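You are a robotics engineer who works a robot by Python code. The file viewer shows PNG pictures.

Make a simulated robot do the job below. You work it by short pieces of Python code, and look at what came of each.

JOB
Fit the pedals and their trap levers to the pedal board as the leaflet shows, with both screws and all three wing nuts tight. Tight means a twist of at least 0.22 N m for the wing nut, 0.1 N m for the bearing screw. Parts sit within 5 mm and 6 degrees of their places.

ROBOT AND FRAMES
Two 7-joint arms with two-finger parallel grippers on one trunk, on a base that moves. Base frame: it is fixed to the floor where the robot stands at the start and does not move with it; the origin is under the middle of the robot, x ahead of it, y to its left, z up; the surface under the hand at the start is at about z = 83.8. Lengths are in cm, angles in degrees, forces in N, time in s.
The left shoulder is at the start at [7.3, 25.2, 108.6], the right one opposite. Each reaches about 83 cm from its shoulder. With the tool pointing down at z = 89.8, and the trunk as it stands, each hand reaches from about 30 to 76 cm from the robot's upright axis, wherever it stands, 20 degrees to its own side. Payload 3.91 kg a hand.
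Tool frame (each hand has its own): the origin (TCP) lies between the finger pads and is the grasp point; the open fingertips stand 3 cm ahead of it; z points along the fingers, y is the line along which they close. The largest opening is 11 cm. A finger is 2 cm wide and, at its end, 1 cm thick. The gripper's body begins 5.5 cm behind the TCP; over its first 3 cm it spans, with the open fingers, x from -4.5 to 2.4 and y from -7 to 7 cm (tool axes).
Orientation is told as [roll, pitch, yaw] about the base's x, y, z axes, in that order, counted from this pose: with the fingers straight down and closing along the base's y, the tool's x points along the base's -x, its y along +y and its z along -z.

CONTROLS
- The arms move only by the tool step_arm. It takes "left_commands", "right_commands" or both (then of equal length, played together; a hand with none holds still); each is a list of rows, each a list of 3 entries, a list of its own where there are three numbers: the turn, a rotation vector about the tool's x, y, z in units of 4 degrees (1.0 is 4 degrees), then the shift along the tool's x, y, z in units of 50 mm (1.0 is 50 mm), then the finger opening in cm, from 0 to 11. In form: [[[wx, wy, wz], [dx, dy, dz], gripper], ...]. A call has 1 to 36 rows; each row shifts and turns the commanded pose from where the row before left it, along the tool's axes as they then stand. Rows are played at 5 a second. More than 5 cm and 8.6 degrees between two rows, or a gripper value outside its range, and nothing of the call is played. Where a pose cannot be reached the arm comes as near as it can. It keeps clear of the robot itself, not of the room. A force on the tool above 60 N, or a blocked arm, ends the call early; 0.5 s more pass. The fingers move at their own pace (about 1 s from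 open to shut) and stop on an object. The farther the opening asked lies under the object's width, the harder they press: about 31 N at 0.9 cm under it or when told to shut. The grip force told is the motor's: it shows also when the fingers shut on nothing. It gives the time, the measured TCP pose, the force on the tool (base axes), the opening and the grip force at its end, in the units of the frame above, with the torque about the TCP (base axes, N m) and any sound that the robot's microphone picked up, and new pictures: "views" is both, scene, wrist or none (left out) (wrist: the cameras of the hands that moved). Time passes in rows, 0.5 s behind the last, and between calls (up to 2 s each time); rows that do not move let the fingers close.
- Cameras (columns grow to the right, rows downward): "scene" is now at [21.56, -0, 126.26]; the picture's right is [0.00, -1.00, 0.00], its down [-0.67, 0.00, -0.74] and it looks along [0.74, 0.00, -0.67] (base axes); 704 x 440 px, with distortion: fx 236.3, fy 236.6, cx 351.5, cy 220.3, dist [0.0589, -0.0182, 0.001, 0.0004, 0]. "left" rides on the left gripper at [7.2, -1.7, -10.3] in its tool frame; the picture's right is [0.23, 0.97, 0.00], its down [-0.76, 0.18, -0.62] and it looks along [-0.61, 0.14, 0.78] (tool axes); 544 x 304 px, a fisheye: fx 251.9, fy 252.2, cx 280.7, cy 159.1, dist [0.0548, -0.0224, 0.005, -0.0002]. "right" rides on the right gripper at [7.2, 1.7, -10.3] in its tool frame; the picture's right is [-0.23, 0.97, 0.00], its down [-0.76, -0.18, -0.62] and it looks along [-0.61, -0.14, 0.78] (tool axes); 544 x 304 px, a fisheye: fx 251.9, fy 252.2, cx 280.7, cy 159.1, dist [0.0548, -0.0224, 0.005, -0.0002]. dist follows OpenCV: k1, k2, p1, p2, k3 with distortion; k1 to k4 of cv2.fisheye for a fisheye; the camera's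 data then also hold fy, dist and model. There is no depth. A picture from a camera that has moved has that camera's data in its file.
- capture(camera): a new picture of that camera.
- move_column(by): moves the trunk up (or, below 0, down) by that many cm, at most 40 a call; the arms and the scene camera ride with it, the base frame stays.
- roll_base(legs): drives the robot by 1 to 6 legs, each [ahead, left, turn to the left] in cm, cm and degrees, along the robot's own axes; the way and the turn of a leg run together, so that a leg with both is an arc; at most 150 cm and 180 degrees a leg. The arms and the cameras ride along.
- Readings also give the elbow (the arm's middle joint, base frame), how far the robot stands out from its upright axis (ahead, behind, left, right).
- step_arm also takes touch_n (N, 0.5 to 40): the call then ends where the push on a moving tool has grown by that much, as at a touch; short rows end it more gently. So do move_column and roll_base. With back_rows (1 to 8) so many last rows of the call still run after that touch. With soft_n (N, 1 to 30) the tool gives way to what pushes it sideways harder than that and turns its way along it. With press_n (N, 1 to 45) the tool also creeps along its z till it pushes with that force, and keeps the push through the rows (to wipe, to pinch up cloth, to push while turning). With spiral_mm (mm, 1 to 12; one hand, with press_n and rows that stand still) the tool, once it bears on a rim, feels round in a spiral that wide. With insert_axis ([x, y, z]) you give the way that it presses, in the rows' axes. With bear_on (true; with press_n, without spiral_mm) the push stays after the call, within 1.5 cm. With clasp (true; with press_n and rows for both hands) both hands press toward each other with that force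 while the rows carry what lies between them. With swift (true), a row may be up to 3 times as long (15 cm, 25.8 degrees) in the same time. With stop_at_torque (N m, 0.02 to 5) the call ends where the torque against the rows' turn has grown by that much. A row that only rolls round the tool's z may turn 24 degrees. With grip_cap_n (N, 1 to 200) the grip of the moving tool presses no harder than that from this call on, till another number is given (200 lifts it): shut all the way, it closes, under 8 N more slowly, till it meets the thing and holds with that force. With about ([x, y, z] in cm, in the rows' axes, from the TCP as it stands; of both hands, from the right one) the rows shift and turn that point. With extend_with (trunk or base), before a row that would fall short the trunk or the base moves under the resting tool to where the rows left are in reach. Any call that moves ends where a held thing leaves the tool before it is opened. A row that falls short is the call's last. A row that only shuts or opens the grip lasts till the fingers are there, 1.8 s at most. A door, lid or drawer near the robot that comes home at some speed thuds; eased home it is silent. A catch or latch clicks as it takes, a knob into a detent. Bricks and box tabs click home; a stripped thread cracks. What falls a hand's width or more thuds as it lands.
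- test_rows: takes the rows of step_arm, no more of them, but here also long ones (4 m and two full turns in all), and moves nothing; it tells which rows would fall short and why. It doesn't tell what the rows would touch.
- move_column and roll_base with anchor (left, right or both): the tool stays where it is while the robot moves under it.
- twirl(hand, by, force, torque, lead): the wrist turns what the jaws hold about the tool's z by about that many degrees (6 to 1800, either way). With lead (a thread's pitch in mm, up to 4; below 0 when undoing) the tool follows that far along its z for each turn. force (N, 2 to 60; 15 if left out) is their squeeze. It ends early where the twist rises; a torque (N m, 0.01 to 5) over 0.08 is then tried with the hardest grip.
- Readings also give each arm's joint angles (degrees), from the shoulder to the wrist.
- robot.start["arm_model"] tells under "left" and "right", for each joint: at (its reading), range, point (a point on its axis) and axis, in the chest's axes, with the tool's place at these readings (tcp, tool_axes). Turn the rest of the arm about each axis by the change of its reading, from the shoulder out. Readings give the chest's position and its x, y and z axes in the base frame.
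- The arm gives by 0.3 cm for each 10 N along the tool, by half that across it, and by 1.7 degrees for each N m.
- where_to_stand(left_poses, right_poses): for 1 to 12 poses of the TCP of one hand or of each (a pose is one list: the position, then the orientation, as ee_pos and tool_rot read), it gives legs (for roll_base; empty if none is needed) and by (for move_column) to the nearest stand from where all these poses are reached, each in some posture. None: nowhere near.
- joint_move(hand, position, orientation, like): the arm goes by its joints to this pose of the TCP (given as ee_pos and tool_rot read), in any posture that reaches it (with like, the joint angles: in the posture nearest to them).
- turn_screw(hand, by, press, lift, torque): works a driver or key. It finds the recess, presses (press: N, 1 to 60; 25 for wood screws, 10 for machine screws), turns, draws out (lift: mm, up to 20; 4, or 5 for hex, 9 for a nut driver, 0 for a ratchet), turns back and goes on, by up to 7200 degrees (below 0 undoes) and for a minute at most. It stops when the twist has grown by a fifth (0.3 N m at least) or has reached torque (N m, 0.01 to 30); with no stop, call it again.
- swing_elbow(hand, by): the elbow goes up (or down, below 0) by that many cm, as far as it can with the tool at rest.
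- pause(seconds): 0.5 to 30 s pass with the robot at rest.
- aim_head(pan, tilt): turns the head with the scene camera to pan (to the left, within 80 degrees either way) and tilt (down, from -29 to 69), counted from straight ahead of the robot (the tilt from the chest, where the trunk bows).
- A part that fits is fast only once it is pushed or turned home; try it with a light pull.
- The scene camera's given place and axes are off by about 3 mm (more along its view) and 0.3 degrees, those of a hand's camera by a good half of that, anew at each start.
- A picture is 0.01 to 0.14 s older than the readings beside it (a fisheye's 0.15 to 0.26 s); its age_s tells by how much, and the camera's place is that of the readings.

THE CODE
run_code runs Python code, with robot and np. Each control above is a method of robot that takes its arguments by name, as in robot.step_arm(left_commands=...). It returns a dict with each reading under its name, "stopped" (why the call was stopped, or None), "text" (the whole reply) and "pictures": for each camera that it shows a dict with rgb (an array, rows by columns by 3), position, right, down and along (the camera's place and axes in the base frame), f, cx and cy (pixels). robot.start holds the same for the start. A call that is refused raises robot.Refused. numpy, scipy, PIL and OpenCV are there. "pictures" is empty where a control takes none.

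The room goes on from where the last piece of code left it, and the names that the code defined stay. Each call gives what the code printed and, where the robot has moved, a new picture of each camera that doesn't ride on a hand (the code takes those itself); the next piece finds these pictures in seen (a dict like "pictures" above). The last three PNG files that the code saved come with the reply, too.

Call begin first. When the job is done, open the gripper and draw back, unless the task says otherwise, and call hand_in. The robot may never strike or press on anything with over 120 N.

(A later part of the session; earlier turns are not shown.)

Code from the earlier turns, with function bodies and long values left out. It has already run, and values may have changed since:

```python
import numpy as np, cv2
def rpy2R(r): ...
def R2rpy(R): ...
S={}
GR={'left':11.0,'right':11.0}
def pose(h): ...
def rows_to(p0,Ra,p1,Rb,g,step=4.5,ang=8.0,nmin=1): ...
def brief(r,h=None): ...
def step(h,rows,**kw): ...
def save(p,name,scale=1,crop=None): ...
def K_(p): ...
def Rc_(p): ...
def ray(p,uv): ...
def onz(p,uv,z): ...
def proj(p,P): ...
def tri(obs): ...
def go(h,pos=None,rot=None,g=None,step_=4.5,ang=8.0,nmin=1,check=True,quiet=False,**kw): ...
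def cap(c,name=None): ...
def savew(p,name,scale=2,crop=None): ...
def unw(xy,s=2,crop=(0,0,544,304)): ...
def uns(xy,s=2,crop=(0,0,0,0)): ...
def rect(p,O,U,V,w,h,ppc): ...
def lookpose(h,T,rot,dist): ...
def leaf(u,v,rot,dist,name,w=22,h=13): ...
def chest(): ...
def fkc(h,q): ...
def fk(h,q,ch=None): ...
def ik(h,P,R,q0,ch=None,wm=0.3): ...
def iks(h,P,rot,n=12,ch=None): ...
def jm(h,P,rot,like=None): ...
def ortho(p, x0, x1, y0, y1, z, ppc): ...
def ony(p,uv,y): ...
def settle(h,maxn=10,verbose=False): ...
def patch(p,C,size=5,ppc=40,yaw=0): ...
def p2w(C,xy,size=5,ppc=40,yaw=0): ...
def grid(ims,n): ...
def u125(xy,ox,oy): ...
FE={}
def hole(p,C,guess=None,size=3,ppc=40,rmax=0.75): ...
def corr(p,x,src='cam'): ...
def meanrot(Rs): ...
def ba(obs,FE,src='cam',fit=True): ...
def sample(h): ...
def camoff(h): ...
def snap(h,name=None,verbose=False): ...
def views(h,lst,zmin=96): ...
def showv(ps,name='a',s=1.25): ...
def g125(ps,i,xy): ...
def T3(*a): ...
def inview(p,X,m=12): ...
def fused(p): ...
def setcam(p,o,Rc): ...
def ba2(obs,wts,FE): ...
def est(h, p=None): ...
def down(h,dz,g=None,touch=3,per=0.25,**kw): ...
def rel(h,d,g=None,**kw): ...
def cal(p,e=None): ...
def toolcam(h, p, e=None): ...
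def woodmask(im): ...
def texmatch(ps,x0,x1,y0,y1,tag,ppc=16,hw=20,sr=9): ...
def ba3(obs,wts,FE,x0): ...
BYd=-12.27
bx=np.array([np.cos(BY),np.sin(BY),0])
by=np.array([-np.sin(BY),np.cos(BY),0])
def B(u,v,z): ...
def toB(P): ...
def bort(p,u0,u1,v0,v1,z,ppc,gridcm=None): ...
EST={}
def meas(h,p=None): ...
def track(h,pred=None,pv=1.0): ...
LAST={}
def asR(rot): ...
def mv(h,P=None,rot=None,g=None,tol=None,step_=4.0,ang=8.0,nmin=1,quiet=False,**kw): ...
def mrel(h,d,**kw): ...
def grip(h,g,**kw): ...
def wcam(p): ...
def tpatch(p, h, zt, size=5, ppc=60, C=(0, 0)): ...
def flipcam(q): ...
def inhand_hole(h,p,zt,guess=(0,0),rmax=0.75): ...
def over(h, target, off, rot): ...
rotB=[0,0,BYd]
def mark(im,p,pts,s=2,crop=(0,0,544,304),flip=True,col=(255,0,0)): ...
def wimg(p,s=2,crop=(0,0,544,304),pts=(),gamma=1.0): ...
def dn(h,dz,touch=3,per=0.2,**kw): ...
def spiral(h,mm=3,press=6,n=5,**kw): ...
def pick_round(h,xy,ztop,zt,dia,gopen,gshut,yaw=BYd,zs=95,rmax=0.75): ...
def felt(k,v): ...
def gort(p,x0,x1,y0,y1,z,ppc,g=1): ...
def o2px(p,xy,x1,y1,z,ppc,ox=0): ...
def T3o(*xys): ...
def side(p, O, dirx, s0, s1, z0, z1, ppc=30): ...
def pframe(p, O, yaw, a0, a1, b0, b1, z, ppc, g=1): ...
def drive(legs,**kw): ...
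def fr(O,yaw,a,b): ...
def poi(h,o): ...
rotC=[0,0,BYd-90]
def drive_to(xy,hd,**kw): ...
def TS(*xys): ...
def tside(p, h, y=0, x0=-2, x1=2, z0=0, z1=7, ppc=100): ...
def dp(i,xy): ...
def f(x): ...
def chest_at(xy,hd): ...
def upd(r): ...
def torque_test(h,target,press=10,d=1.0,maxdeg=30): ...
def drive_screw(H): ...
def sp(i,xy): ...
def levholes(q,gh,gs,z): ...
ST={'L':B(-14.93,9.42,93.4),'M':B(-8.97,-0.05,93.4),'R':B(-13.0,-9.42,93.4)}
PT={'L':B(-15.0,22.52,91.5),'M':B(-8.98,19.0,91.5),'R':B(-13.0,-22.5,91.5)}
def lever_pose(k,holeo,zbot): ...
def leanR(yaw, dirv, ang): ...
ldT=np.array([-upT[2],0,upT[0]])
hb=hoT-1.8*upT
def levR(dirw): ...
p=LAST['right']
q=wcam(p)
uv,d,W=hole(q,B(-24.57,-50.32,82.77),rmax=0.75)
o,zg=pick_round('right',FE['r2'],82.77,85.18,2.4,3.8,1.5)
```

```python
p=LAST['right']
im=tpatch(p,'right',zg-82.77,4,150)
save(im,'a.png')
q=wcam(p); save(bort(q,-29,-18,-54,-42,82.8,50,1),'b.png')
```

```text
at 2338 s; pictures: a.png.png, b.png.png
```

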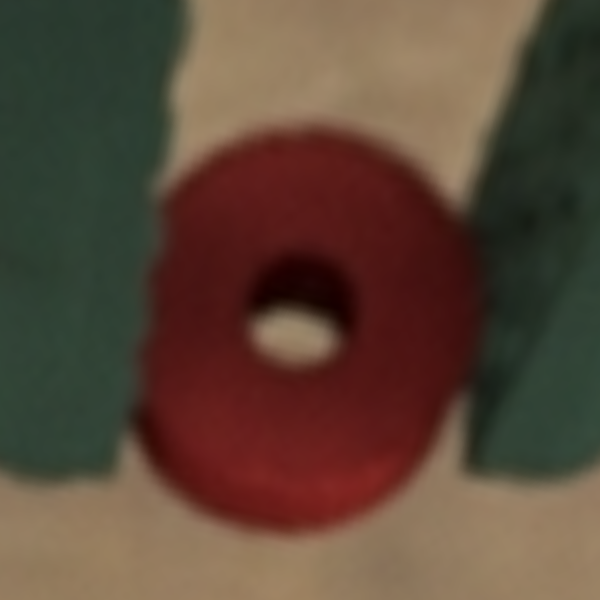

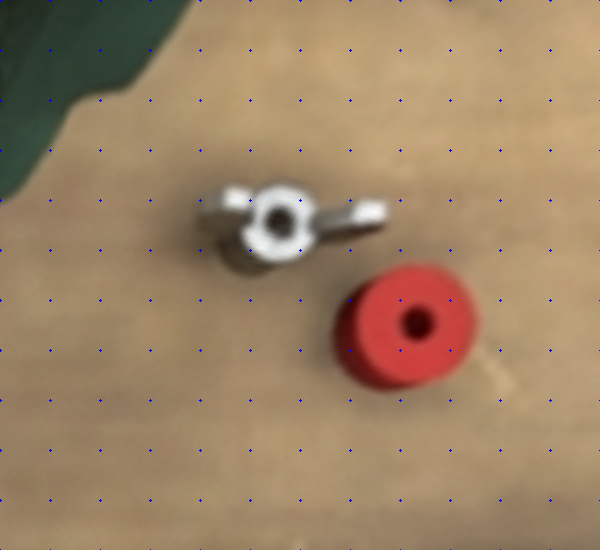

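```python
mv('left',B(-20,30,104),[0,0,BYd],g=3.8)
ob=np.array([0.05,0,zg-82.0])
def put_ring(h,k,ob,rot,d=np.zeros(3)):
    mv(h,over('',ST[k]+d+[0,0,2.5],ob,rot),rot,quiet=True)
    p=LAST[h]; save(wimg(p,3,crop=(170,30,390,220),pts=[ST[k]]),'a.png')
    mv(h,over('',ST[k]+d+[0,0,0.3],ob,rot),rot,tol=0.05,step_=1)
    print('off',(poi(h,ob)-ST[k]).round(2))
    r=dn(h,1.3,touch=2.0,per=0.1)
    print('off',(poi(h,ob)-ST[k]).round(2))
    p=LAST[h]; save(wimg(p,3,crop=(170,30,390,220),pts=[ST[k]]),'b.png')
    return r
mrel('right',[0,0,10],quiet=True)
r=put_ring('right','M',ob,rotB)
```

```text
left at [ 47.961  26.101 104.04 ] [ -0.12  -0.03 -12.55] F [-0.11, 0.18, 0.08] w 3.84 gf 0.0
right at [52.381 -5.547 96.896] [ -0.01   0.28 -12.4 ] F [-0.13, -0.74, 0.19] w 2.22 gf 23.3
off [-0.03  0.03  0.31]
right at [52.389 -5.527 95.607] [ -0.01   0.33 -12.4 ] F [0.18, -0.05, 0.05] M [0.02, 0.01, -0.01] w 2.22 free
off [-0.03  0.05 -0.98]
at 2360 s; pictures: scene, a.png.png, b.png.png
```

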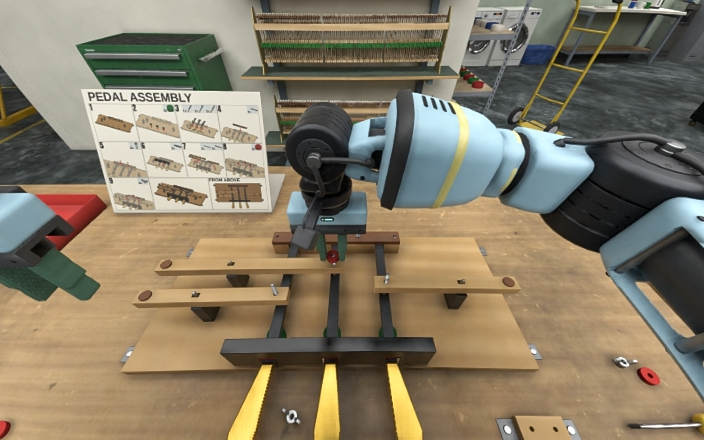

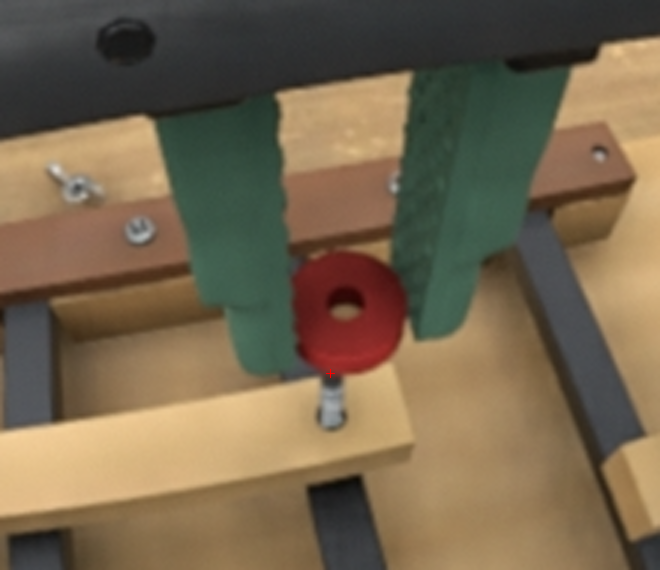

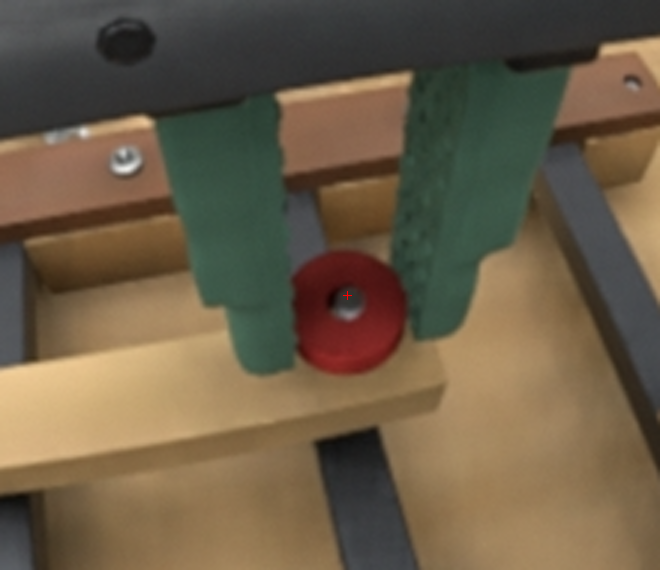

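```python
r=dn('right',2.1,touch=3,per=0.12)
print('washer bottom',poi('right',ob))
if poi('right',ob)[2]<91.0:
    grip('right',3.6); mrel('right',[0,0,5],step_=2)
save(wimg(LAST['right'],3,crop=(170,30,390,220),pts=[ST['M']]),'a.png')
```

```text
right at [52.299 -5.588 93.967] [  0.01   0.31 -12.42] F [-0.3, -0.08, 0.05] M [0.0, 0.0, -0.02] w 2.22 TOUCH
washer bottom [52.234 -5.573 90.777]
grip 3.6 0.0 [-0.18, 0.31, -0.1] None
right at [52.241 -5.524 99.024] [ -0.02   0.26 -12.39] F [-0.44, -0.03, 0.05] w 3.6 gf 0.0
at 2372 s; pictures: scene, a.png.png
```

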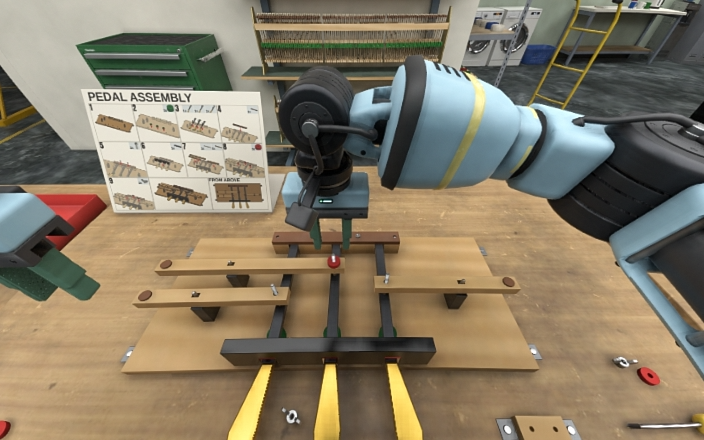

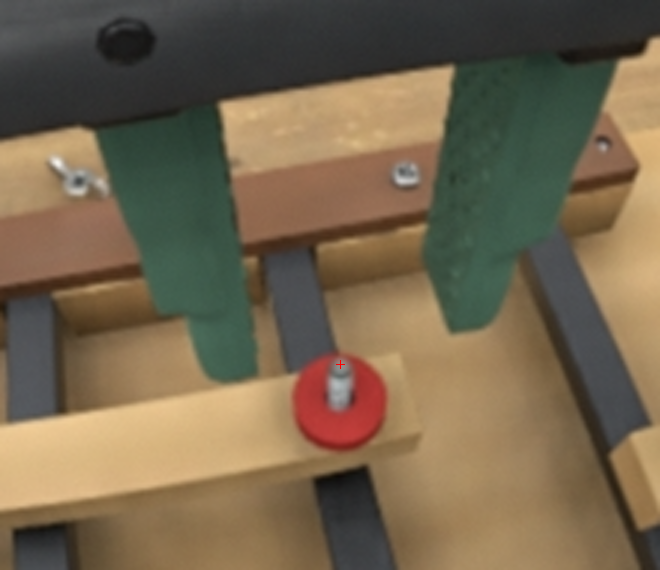

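```python
mv('right',B(-24,-48,99),[0,0,23],g=3.6,quiet=True)
o,zg=pick_round('right',FE['r3'],82.77,85.18,2.4,3.6,1.5,yaw=23)
p=LAST['right']
save(wimg(p,2),'a.png'); save(tpatch(p,'right',zg-82.77,4,150),'b.png')
```

```text
Traceback (most recent call last):
  File "code165", line 2, in <module>
    mv('right',B(-24,-48,99),[0,0,23],g=3.6,quiet=True)
    ~~^^^^^^^^^^^^^^^^^^^^^^^^^^^^^^^^^^^^^^^^^^^^^^^^^
  File "code36", line 25, in mv
    if 'would fall short' in t['text']: raise RuntimeError('NOT MOVED: '+t['text'])
                                        ^^^^^^^^^^^^^^^^^^^^^^^^^^^^^^^^^^^^^^^^^^^
RuntimeError: NOT MOVED: right hand would fall short: row 13 (row 13: joint 7 at its end (1 is at the shoulder); short by 3.6 cm and 3.0 degrees; another posture of the arm reaches the last pose; with extend_with the robot looks for a place from which the rows are in reach)
at 2372 s; pictures: scene
```

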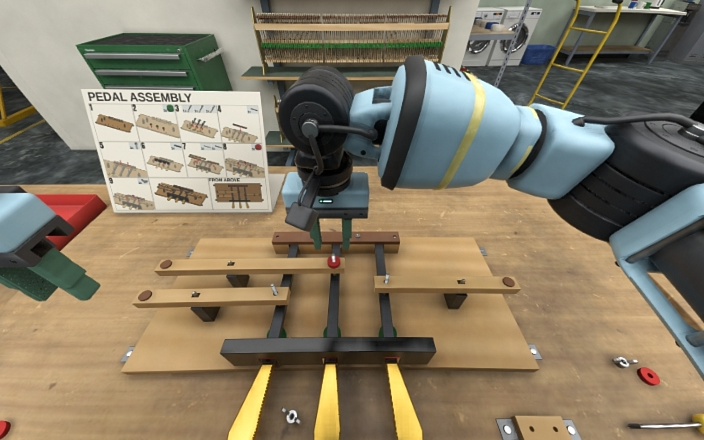

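```python
mv('right',B(-24,-48,99),[0,0,-140],g=3.6,quiet=True)
o,zg=pick_round('right',FE['r3'],82.77,85.18,2.4,3.6,1.5,yaw=-140)
p=LAST['right']
save(wimg(p,2),'a.png'); save(tpatch(p,'right',zg-82.77,4,150),'b.png')
```

```text
seen at [ 26.437 -51.362  82.77 ] 0.7084635466898676
right at [ 26.48  -51.371  85.192] [  -0.13    0.09 -139.89] F [-0.02, -0.14, -0.51] w 3.6 gf 0.1
seen at [ 26.32  -51.323  82.77 ] 0.7192382162454388
grip 2.16 17.9 [-0.21, -0.09, -0.18] None
in hand [-0.215 -0.073  2.43 ] 0.5826735260882075 z 85.19997162782882
at 2399 s; pictures: scene, a.png.png, b.png.png
```

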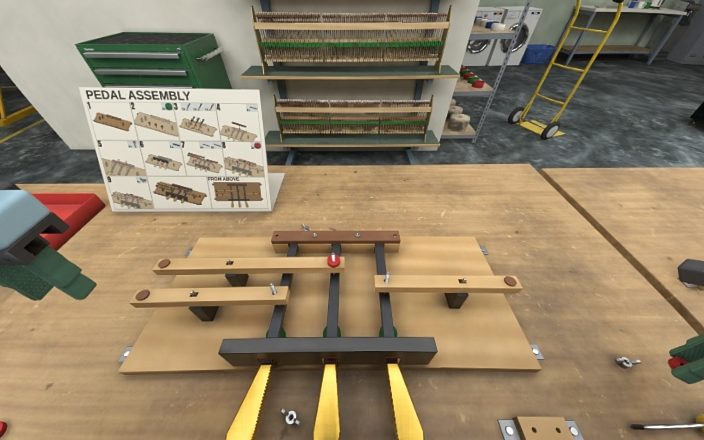

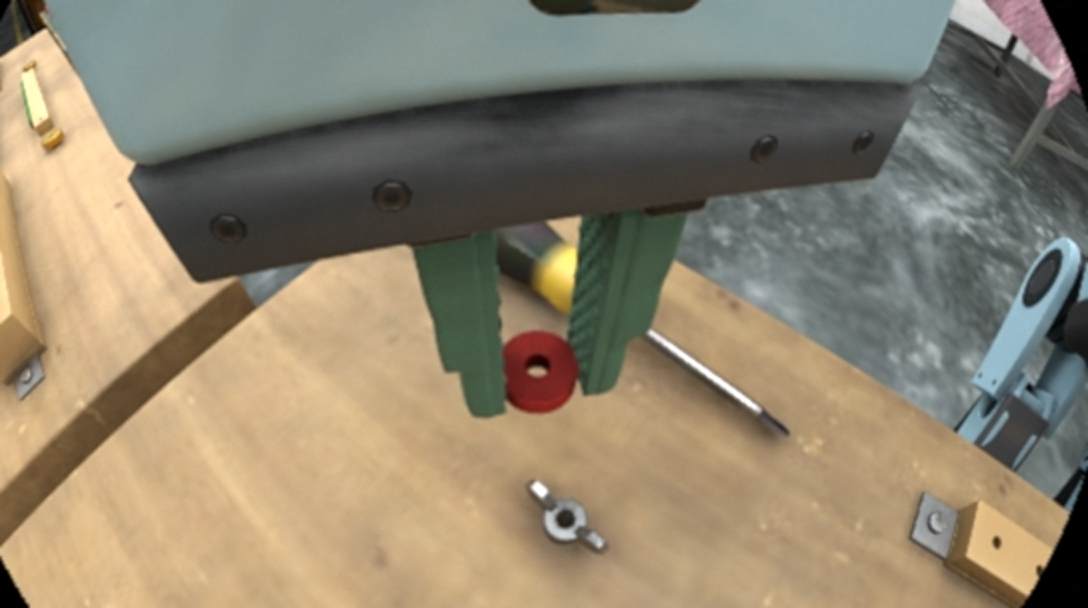

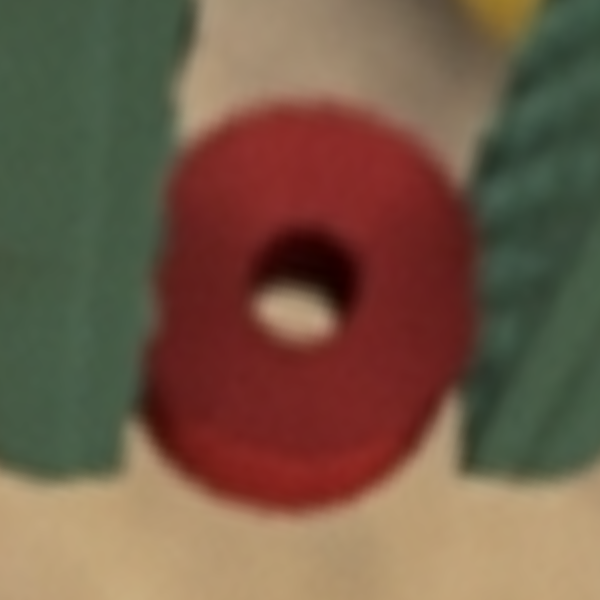

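```python
ob=np.array([-0.10,-0.02,zg-82.0])
mrel('right',[0,0,10],quiet=True)
mv('right',B(-14,-14,100),[0,0,-60],quiet=True)
r=put_ring('right','R',ob,rotB)
if not r['stopped']:
    r=dn('right',2.1,touch=3,per=0.12)
    print('washer bottom',poi('right',ob))
    if poi('right',ob)[2]<91.05:
        grip('right',3.6); mrel('right',[0,0,5],step_=2)
    save(wimg(LAST['right'],3,crop=(170,30,390,220),pts=[ST['R']]),'c.png')
```

```text
right at [ 46.351 -13.822  96.952] [  0.09  -0.17 -12.48] F [0.13, 0.13, -0.44] w 2.16 gf 18.7
off [0.04 0.   0.35]
right at [ 46.338 -13.837  95.604] [  0.13  -0.16 -12.47] F [0.03, 0.1, -0.25] M [0.0, 0.01, 0.02] w 2.16 free
off [ 0.02 -0.01 -1.  ]
right at [ 46.226 -13.844  93.958] [  0.13  -0.13 -12.47] F [0.26, -0.13, 0.5] M [0.01, 0.01, -0.01] w 2.16 TOUCH
washer bottom [ 46.329 -13.88   90.759]
grip 3.65 0.0 [0.33, 0.24, 0.09] None
right at [ 46.193 -13.714  98.987] [ -0.37  -0.28 -12.51] F [-0.23, -0.11, 0.05] w 3.65 gf 0.0
at 2434 s; pictures: scene, a.png.png, b.png.png, c.png.png
```

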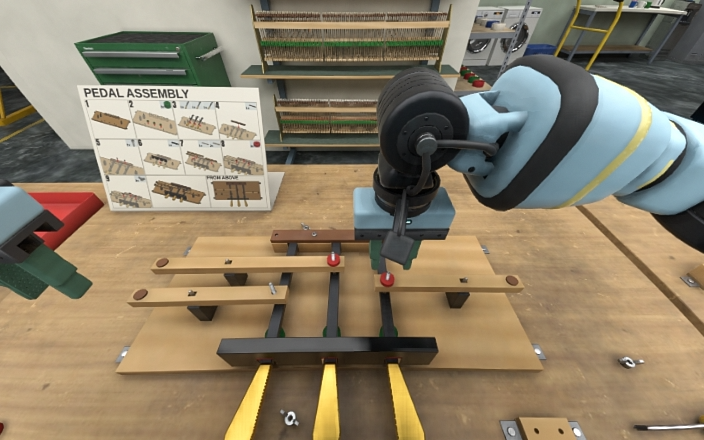

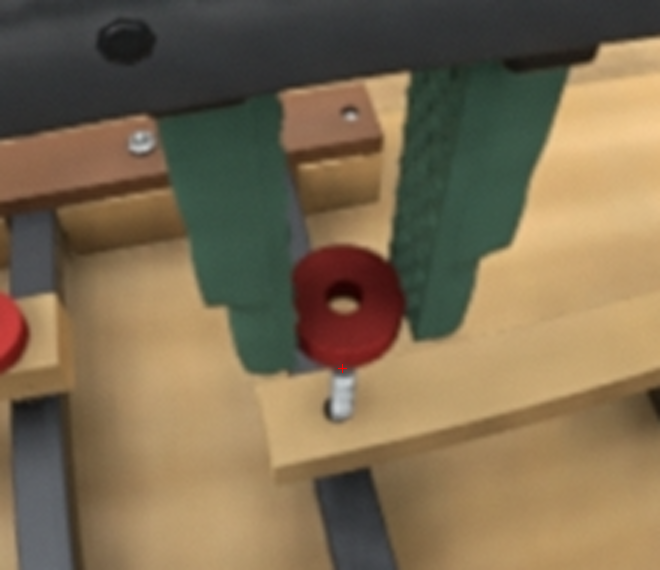

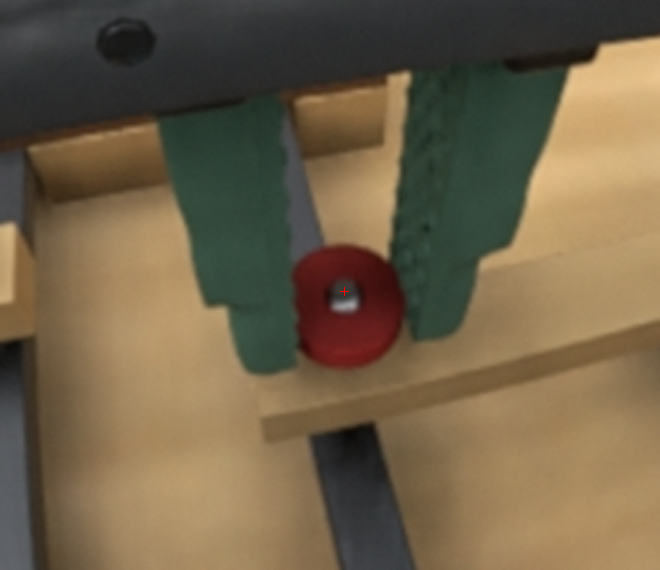

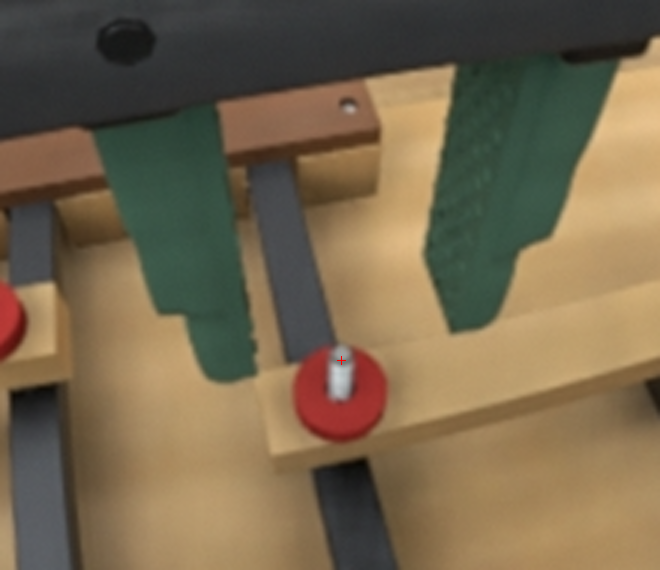

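```python
mv('right',B(-18,-30,102),rotB,quiet=True)
mv('left',B(-31,46,99),rotB,g=3.8,quiet=True)
o,zg=pick_round('left',FE['r1'],82.77,85.18,2.4,3.8,1.5)
p=LAST['left']
save(wimg(p,2),'a.png'); save(tpatch(p,'left',zg-82.77,4,150),'b.png')
```

```text
seen at [40.406 45.191 82.77 ] 0.7237257182653974
left at [40.386 45.149 85.228] [ -0.12  -0.08 -12.54] F [0.3, -0.14, 0.43] w 3.84 gf 0.0
seen at [40.507 45.173 82.77 ] 0.7194476010139984
grip 2.19 18.4 [0.03, -0.26, -0.26] None
in hand [-0.216  0.028  2.48 ] 0.6081706728493996 z 85.25039488261638
at 2458 s; pictures: scene, a.png.png, b.png.png
```

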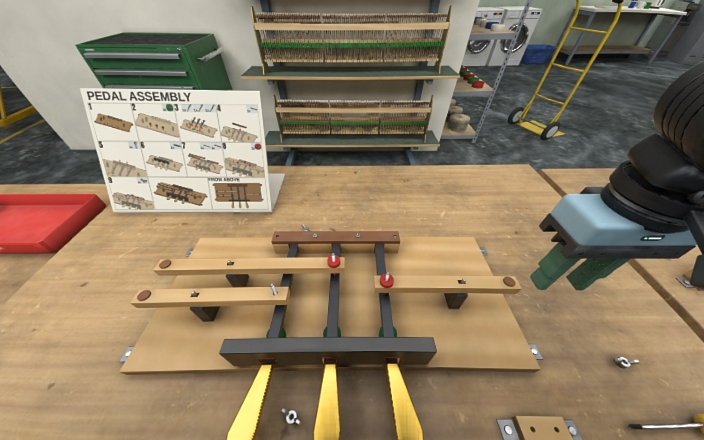

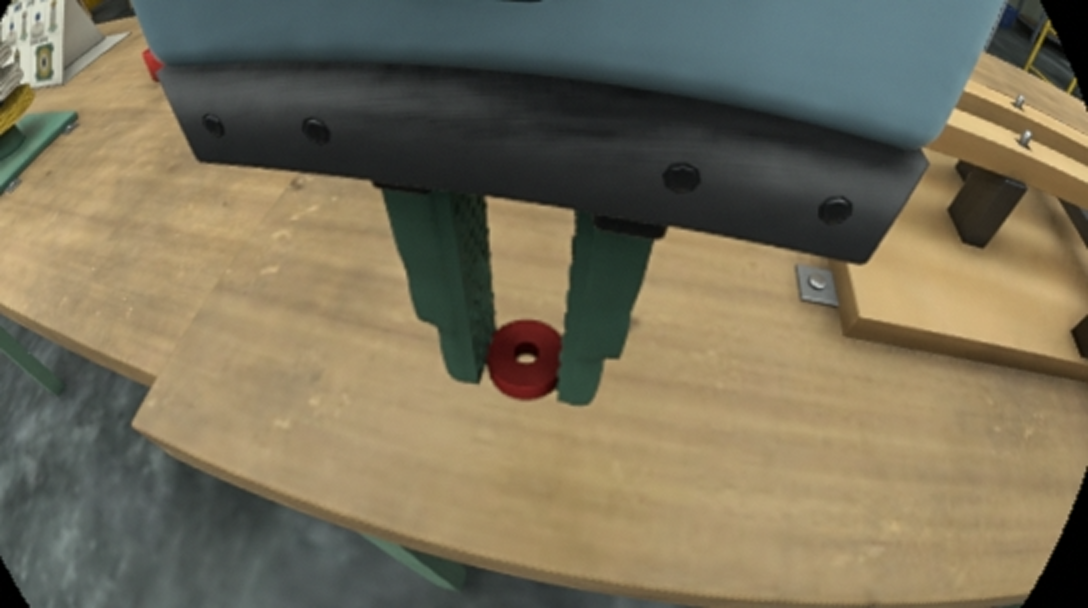

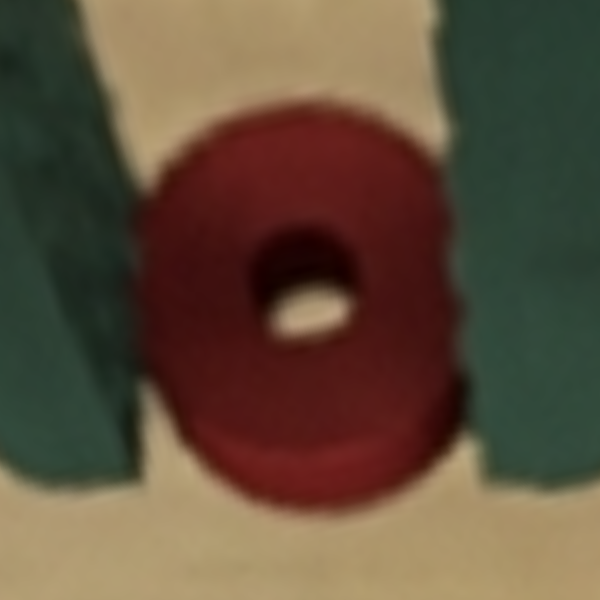

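```python
ob=np.array([-0.12,-0.02,zg-82.0])
mrel('left',[0,0,10],quiet=True)
r=put_ring('left','L',ob,rotB)
if not r['stopped']:
    r=dn('left',2.1,touch=3,per=0.12)
    print('washer bottom',poi('left',ob))
    if poi('left',ob)[2]<91.05:
        grip('left',3.6); mrel('left',[0,0,5],step_=2)
    save(wimg(LAST['left'],3,crop=(170,30,390,220),pts=[ST['L']]),'c.png')
```

```text
left at [48.417  4.965 96.914] [  0.09  -0.02 -12.49] F [-0.27, 0.06, 0.14] w 2.19 gf 18.2
off [-0.   -0.03  0.26]
left at [48.458  4.96  95.637] [  0.06  -0.03 -12.45] F [-0.16, -0.02, -0.22] M [0.0, -0.01, 0.02] w 2.19 free
off [ 0.04 -0.04 -1.01]
left at [48.523  5.012 95.218] [  0.07  -0.06 -12.46] F [-0.24, -0.22, 0.01] M [0.01, 0.01, 0.01] w 2.19 TOUCH
washer bottom [48.64   4.97  91.967]
at 2479 s; pictures: scene, a.png.png, b.png.png, c.png.png
```

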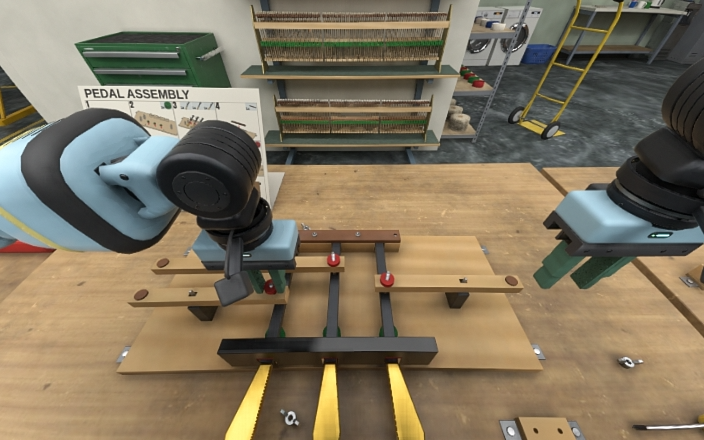

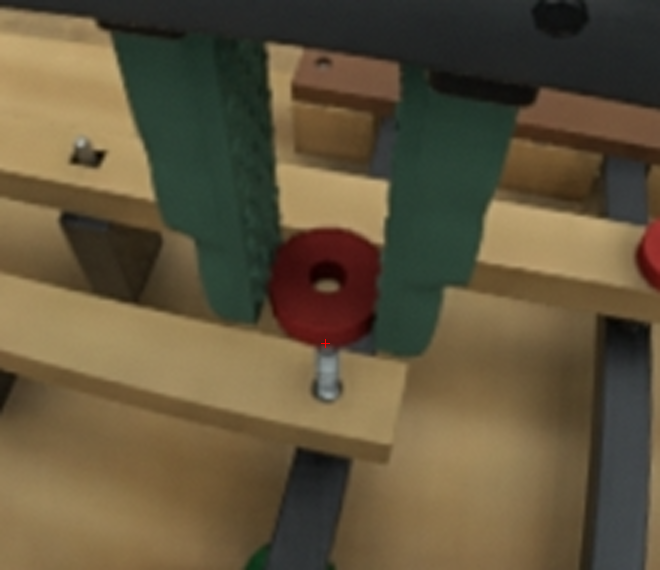

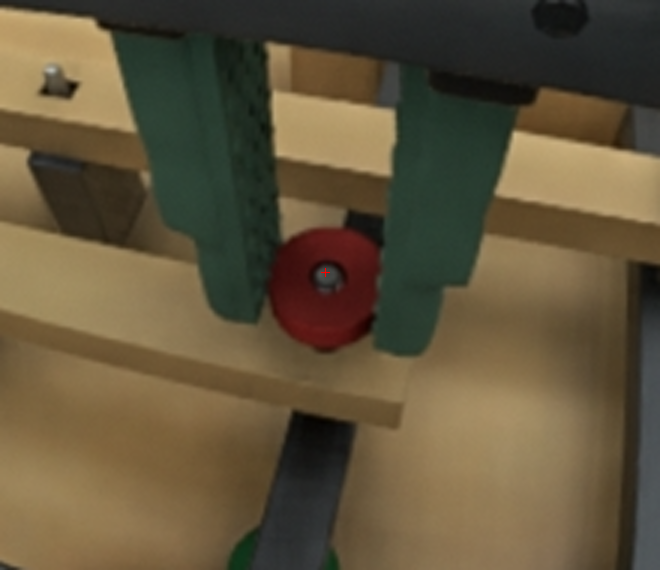

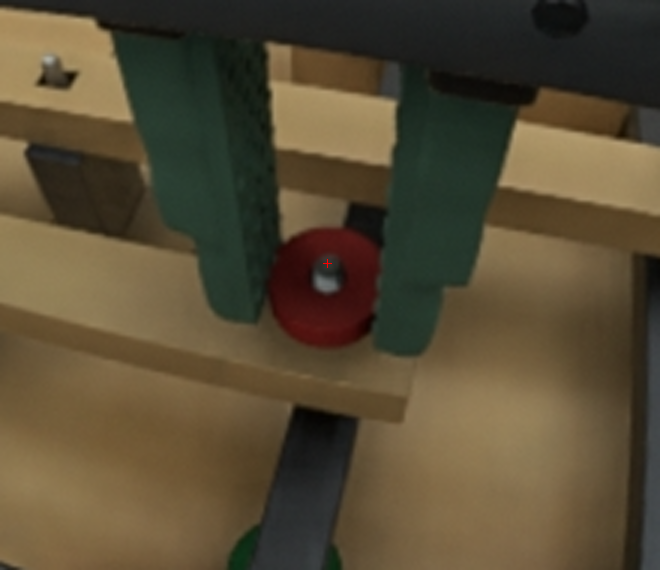

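```python
mv('left',over('',ST['L']+[0,0,-1.5],ob,rotB),rotB)
r=dn('left',1.5,touch=4,per=0.12)
print('washer bottom',poi('left',ob))
if poi('left',ob)[2]<91.05:
    grip('left',3.6); mrel('left',[0,0,5],step_=2)
save(wimg(LAST['left'],3,crop=(170,30,390,220),pts=[ST['L']]),'c.png')
```

```text
left at [48.445  5.033 95.191] [ -0.44   0.01 -11.9 ] F [-0.16, 0.27, -0.41] w 2.19 gf 18.5
left at [48.392  5.069 94.061] [ -0.41   0.01 -11.91] F [-0.06, 0.09, 0.28] M [0.0, 0.0, 0.0] w 2.19 TOUCH
washer bottom [48.499  5.002 90.811]
grip 3.55 0.1 [-0.13, 0.08, -0.07] None
left at [48.407  5.041 99.113] [ -0.39   0.31 -11.89] F [-0.19, -0.15, 0.02] w 3.55 gf 0.0
at 2490 s; pictures: scene, c.png.png
```

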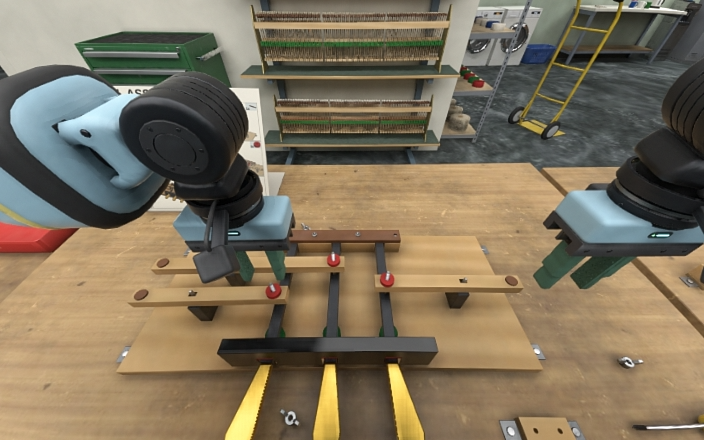

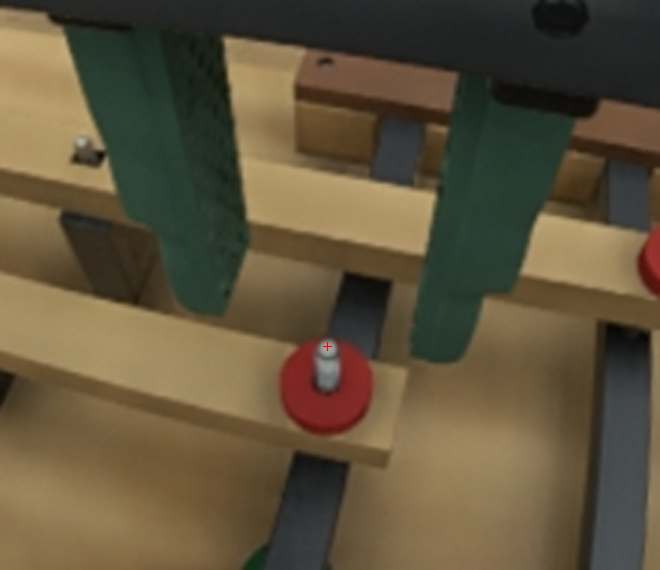

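```python
mv('left',B(-18,26,103),rotB,quiet=True)
C=B(-22.55,-47.5,82.95)
mv('right',[C[0],C[1],97],rotB,g=5,quiet=True)
mv('right',[C[0],C[1],88.5],rotB,quiet=True); pa=LAST['right']
mv('right',[C[0],C[1],88.5],rotC,quiet=True); pb=LAST['right']
mv('right',C+[0,0,5]-2*bx,[0,-25,BYd],quiet=True); pc=LAST['right']
qa,qb,qc=wcam(pa),wcam(pb),wcam(pc)
save(grid([pframe(x,C,BYd,-2.5,2.5,-2.5,2.5,z,100,0.5) for z in (82.95,83.9) for x in (qa,qb)],2),'a.png')
save(side(qc,C,-by,-3,3,81,85,150),'b.png')
save(wimg(pc,2),'c.png')
```

```text
Traceback (most recent call last):
  File "code171", line 7, in <module>
    mv('right',C+[0,0,5]-2*bx,[0,-25,BYd],quiet=True); pc=LAST['right']
    ~~^^^^^^^^^^^^^^^^^^^^^^^^^^^^^^^^^^^^^^^^^^^^^^^
  File "code36", line 25, in mv
    if 'would fall short' in t['text']: raise RuntimeError('NOT MOVED: '+t['text'])
                                        ^^^^^^^^^^^^^^^^^^^^^^^^^^^^^^^^^^^^^^^^^^^
RuntimeError: NOT MOVED: right hand would fall short: row 11 (row 11: joint 4 at its end (1 is at the shoulder); short by 0.3 cm and 4.0 degrees; the last pose is in reach with the trunk moved by 5.0 cm; with extend_with the robot looks for a place from which the rows are in reach)
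at 2504 s; pictures: scene
```

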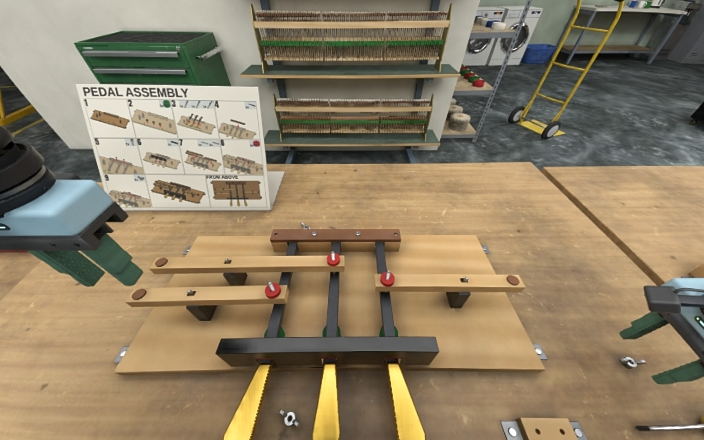

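```python
mv('right',C+[0,0,5]+1.5*bx,[0,-25,BYd-180],quiet=True); pc=LAST['right']
qa,qb,qc=wcam(pa),wcam(pb),wcam(pc)
save(grid([pframe(x,C,BYd,-2.5,2.5,-2.5,2.5,z,100,0.5) for z in (82.95,83.9) for x in (qa,qb)],2),'a.png')
save(side(qc,C,-by,-3,3,81,85,150),'b.png')
save(wimg(pc,2),'c.png')
```

```text
at 2509 s; pictures: scene, a.png.png, b.png.png, c.png.png
```

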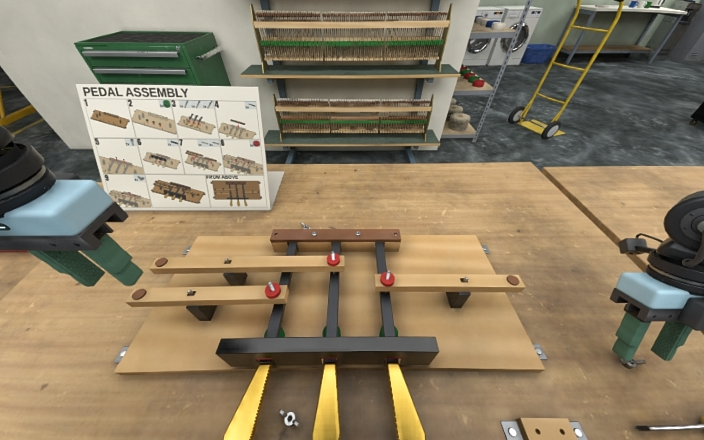

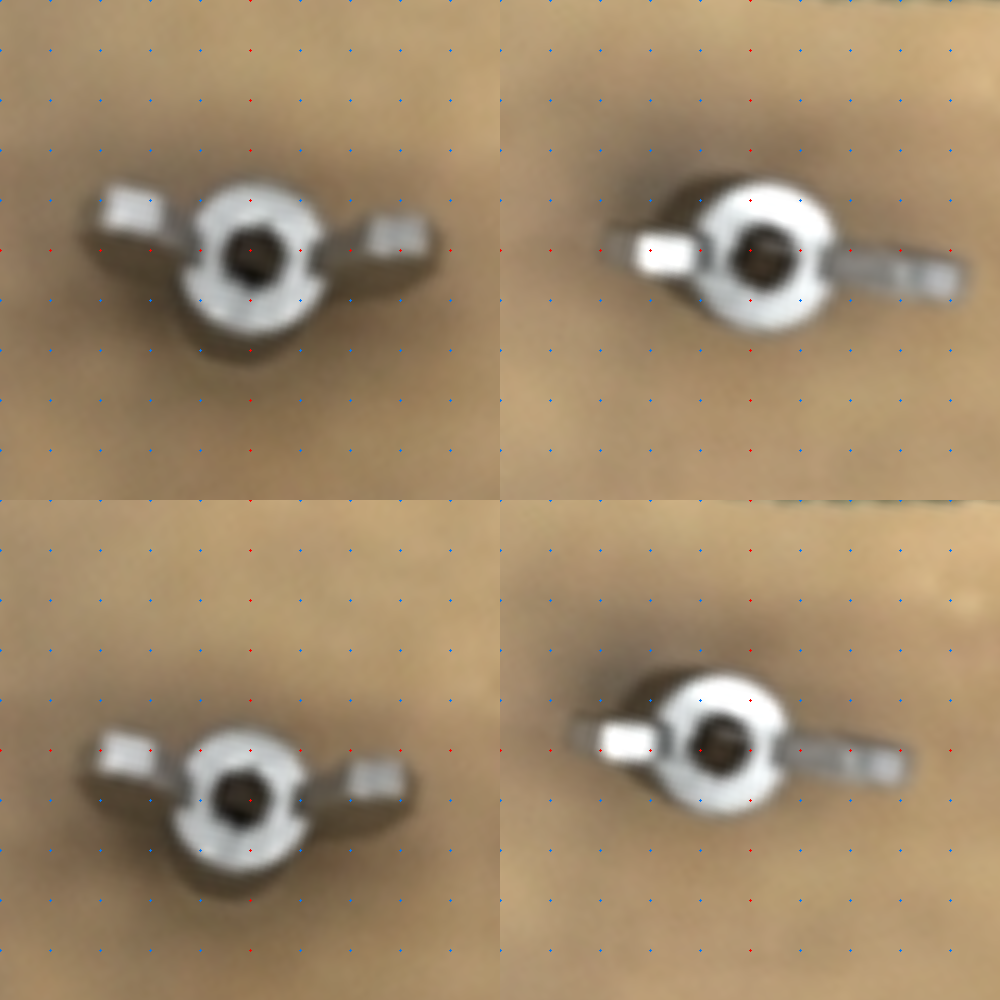

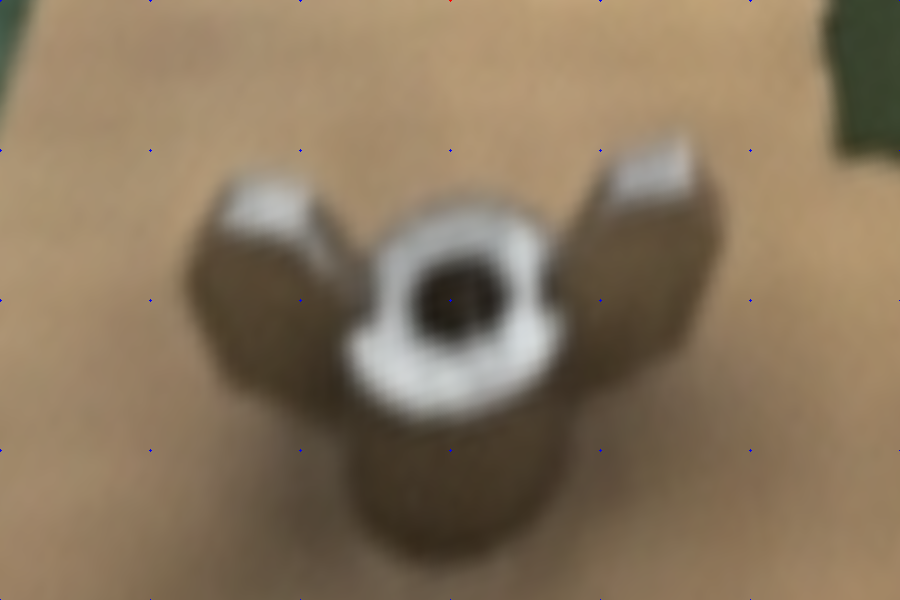

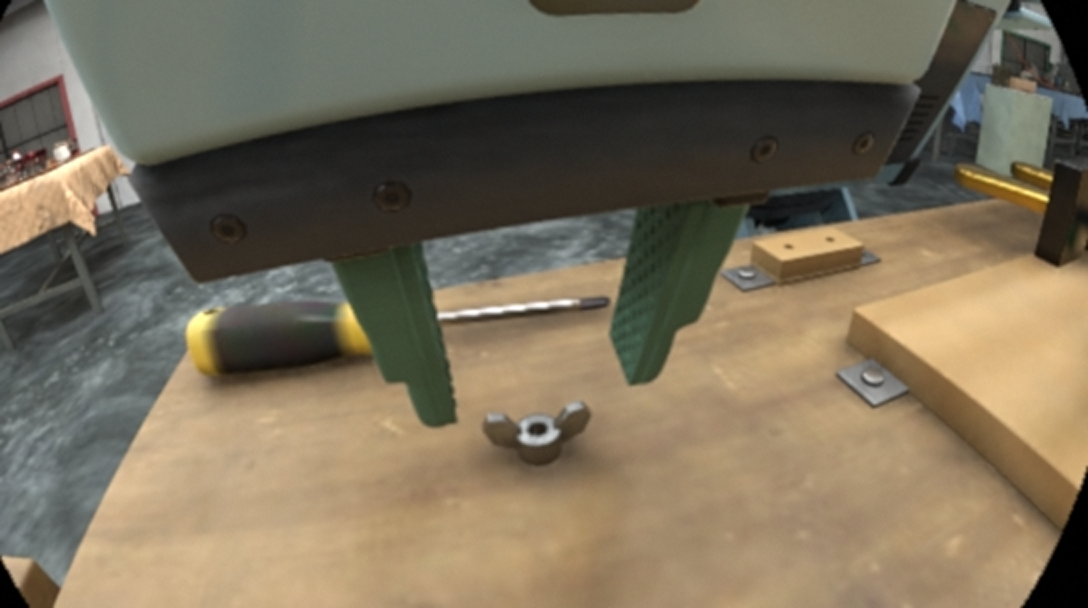

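```python
uvs=[hole(x,C,rmax=0.6) for x in (qa,qb,qc)]
for u_ in uvs: print(toB(u_[2]),u_[1])
X=T3((qa,uvs[0][0]),(qb,uvs[1][0]),(qc,uvs[2][0])); print(toB(X))
rotN=[0,0,-108]
mv('right',[X[0],X[1],89.5],rotN,g=3.0,quiet=True)
mv('right',[X[0],X[1],85.2],rotN,g=3.0,tol=0.06,step_=1.5)
p=LAST['right']; q=wcam(p); uv,d,W=hole(q,[X[0],X[1],83.0],rmax=0.6); print(W,d,EST['right'][1].T@(W-EST['right'][0]))
save(tpatch(p,'right',EST['right'][0][2]-83.0,5,130),'a.png')
```

```text
[-22.637 -47.535  82.95 ] 0.669075858392189
[-22.639 -47.608  82.95 ] 0.712155679768155
[-22.61  -47.548  82.95 ] 0.6581107081619471
[ 28.903 -49.084  82.955] 0.6
[-22.63  -47.56   82.955]
right at [ 28.907 -49.087  85.141] [  -0.03   -0.09 -108.12] F [0.56, 0.3, 0.22] w 2.95 gf 0.0
[ 28.92  -48.811  83.   ] 0.841654026443658 [ 0.269 -0.073  2.14 ]
at 2525 s; pictures: scene, a.png.png
```

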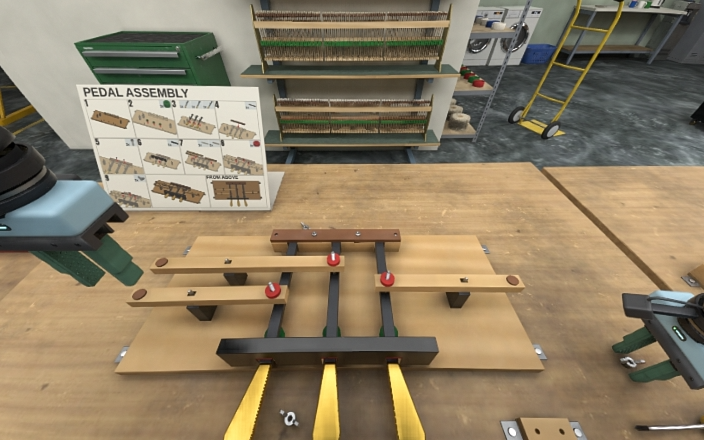

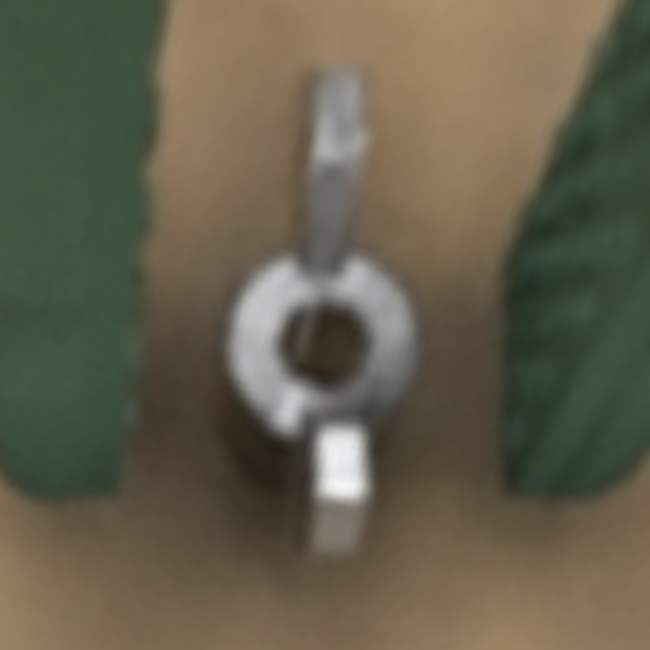

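```python
def roll(h,deg,g=None,per=22.5,dz=0.0,**kw):
    n=int(np.ceil(abs(deg)/per)); g=GR[h] if g is None else g
    return step(h,[[[0,0,deg/n/4],[0,0,dz/n/5],g]]*n,**kw)
grip('right',4.8)
ims=[]; PS=[]
for dg in [-90,90,90,90,-180]:
    r=roll('right',dg); track('right'); p=LAST['right']; PS.append(p)
    print(r['stopped'],EST['right'][0],R2rpy(EST['right'][1]).round(1),S['right_joint angles'])
    im=tpatch(p,'right',EST['right'][0][2]-82.96,3,130); cv2.drawMarker(im,(195,195),(255,0,0),0,14,1); ims.append(im)
save(grid(ims+[ims[0]*0],3),'a.png')
```

```text
grip 4.73 0.0 [0.49, 0.04, -0.12] None
None [ 29.09  -49.064  85.171] [  0.1  -0.1 -18.4] [84.7, 96.9, -67.8, 129.4, -95.3, 77.2, -140.4]
None [ 29.059 -49.12   85.125] [   0.    -0.1 -107.8] [81.1, 96.9, -64.5, 129.3, -95.3, 77.0, -50.6]
None [ 28.981 -49.143  84.969] [ -0.1  -0.1 162. ] [80.3, 97.6, -62.5, 129.6, -94.1, 77.2, 39.1]
None [ 28.947 -49.189  85.071] [-0.1 -0.  72. ] [77.1, 98.1, -59.7, 129.7, -94.0, 76.4, 129.1]
None [ 28.875 -49.048  85.103] [   0.    -0.  -108.2] [76.6, 98.4, -58.3, 130.0, -93.5, 76.8, -50.6]
at 2544 s; pictures: scene, a.png.png
```

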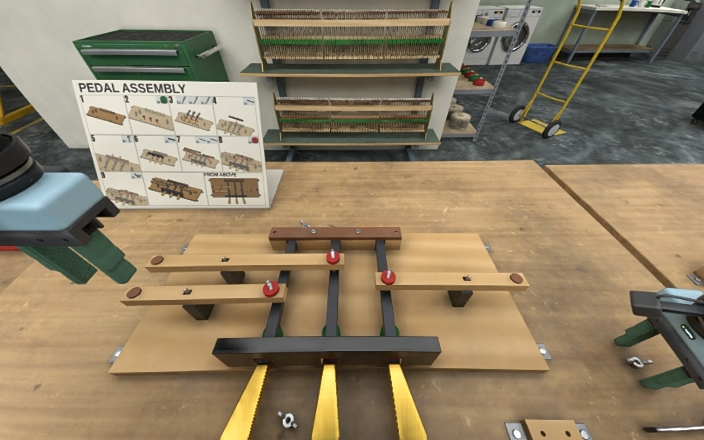

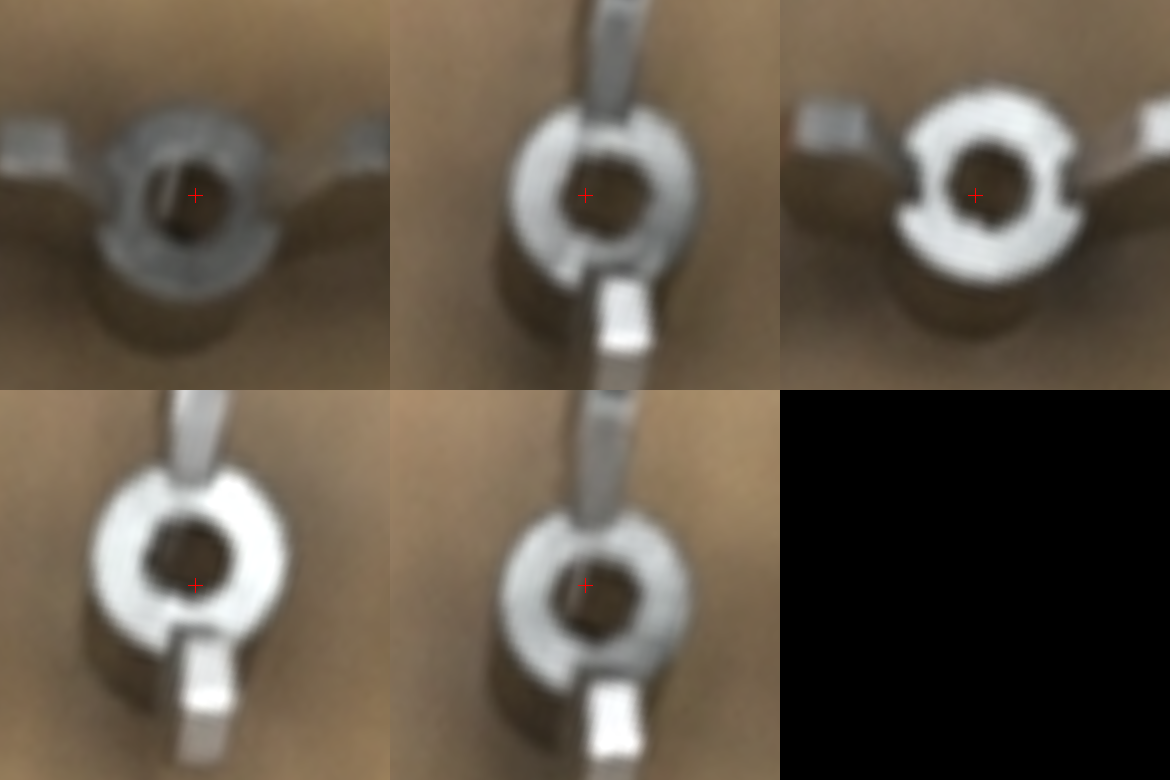

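```python
P,R,_=EST['right']
mv('right',P+R@np.array([0.12,-0.07,0])+[0,0,85.18-P[2]],rotN,g=2.6)
im0=tpatch(LAST['right'],'right',EST['right'][0][2]-82.96,3,130)
grip('right',0); zg=EST['right'][0][2]
im1=tpatch(LAST['right'],'right',zg-82.96,3,130)
mrel('right',[0,0,5],step_=2)
im2=tpatch(LAST['right'],'right',zg-82.96,3,130)
for im in (im0,im1,im2): cv2.drawMarker(im,(195,195),(255,0,0),0,14,1)
save(grid([im0,im1,im2],3),'a.png'); print(zg)
```

```text
right at [ 28.979 -48.875  85.21 ] [   0.02   -0.01 -108.18] F [-0.09, 0.09, -0.05] w 2.57 gf 0.0
grip 1.39 31.8 [-0.27, 0.25, 0.16] None
right at [ 29.12  -48.872  90.172] [   0.19   -0.   -107.67] F [0.33, 0.31, 0.06] w 1.39 gf 31.0
85.21028260373743
at 2552 s; pictures: scene, a.png.png
```

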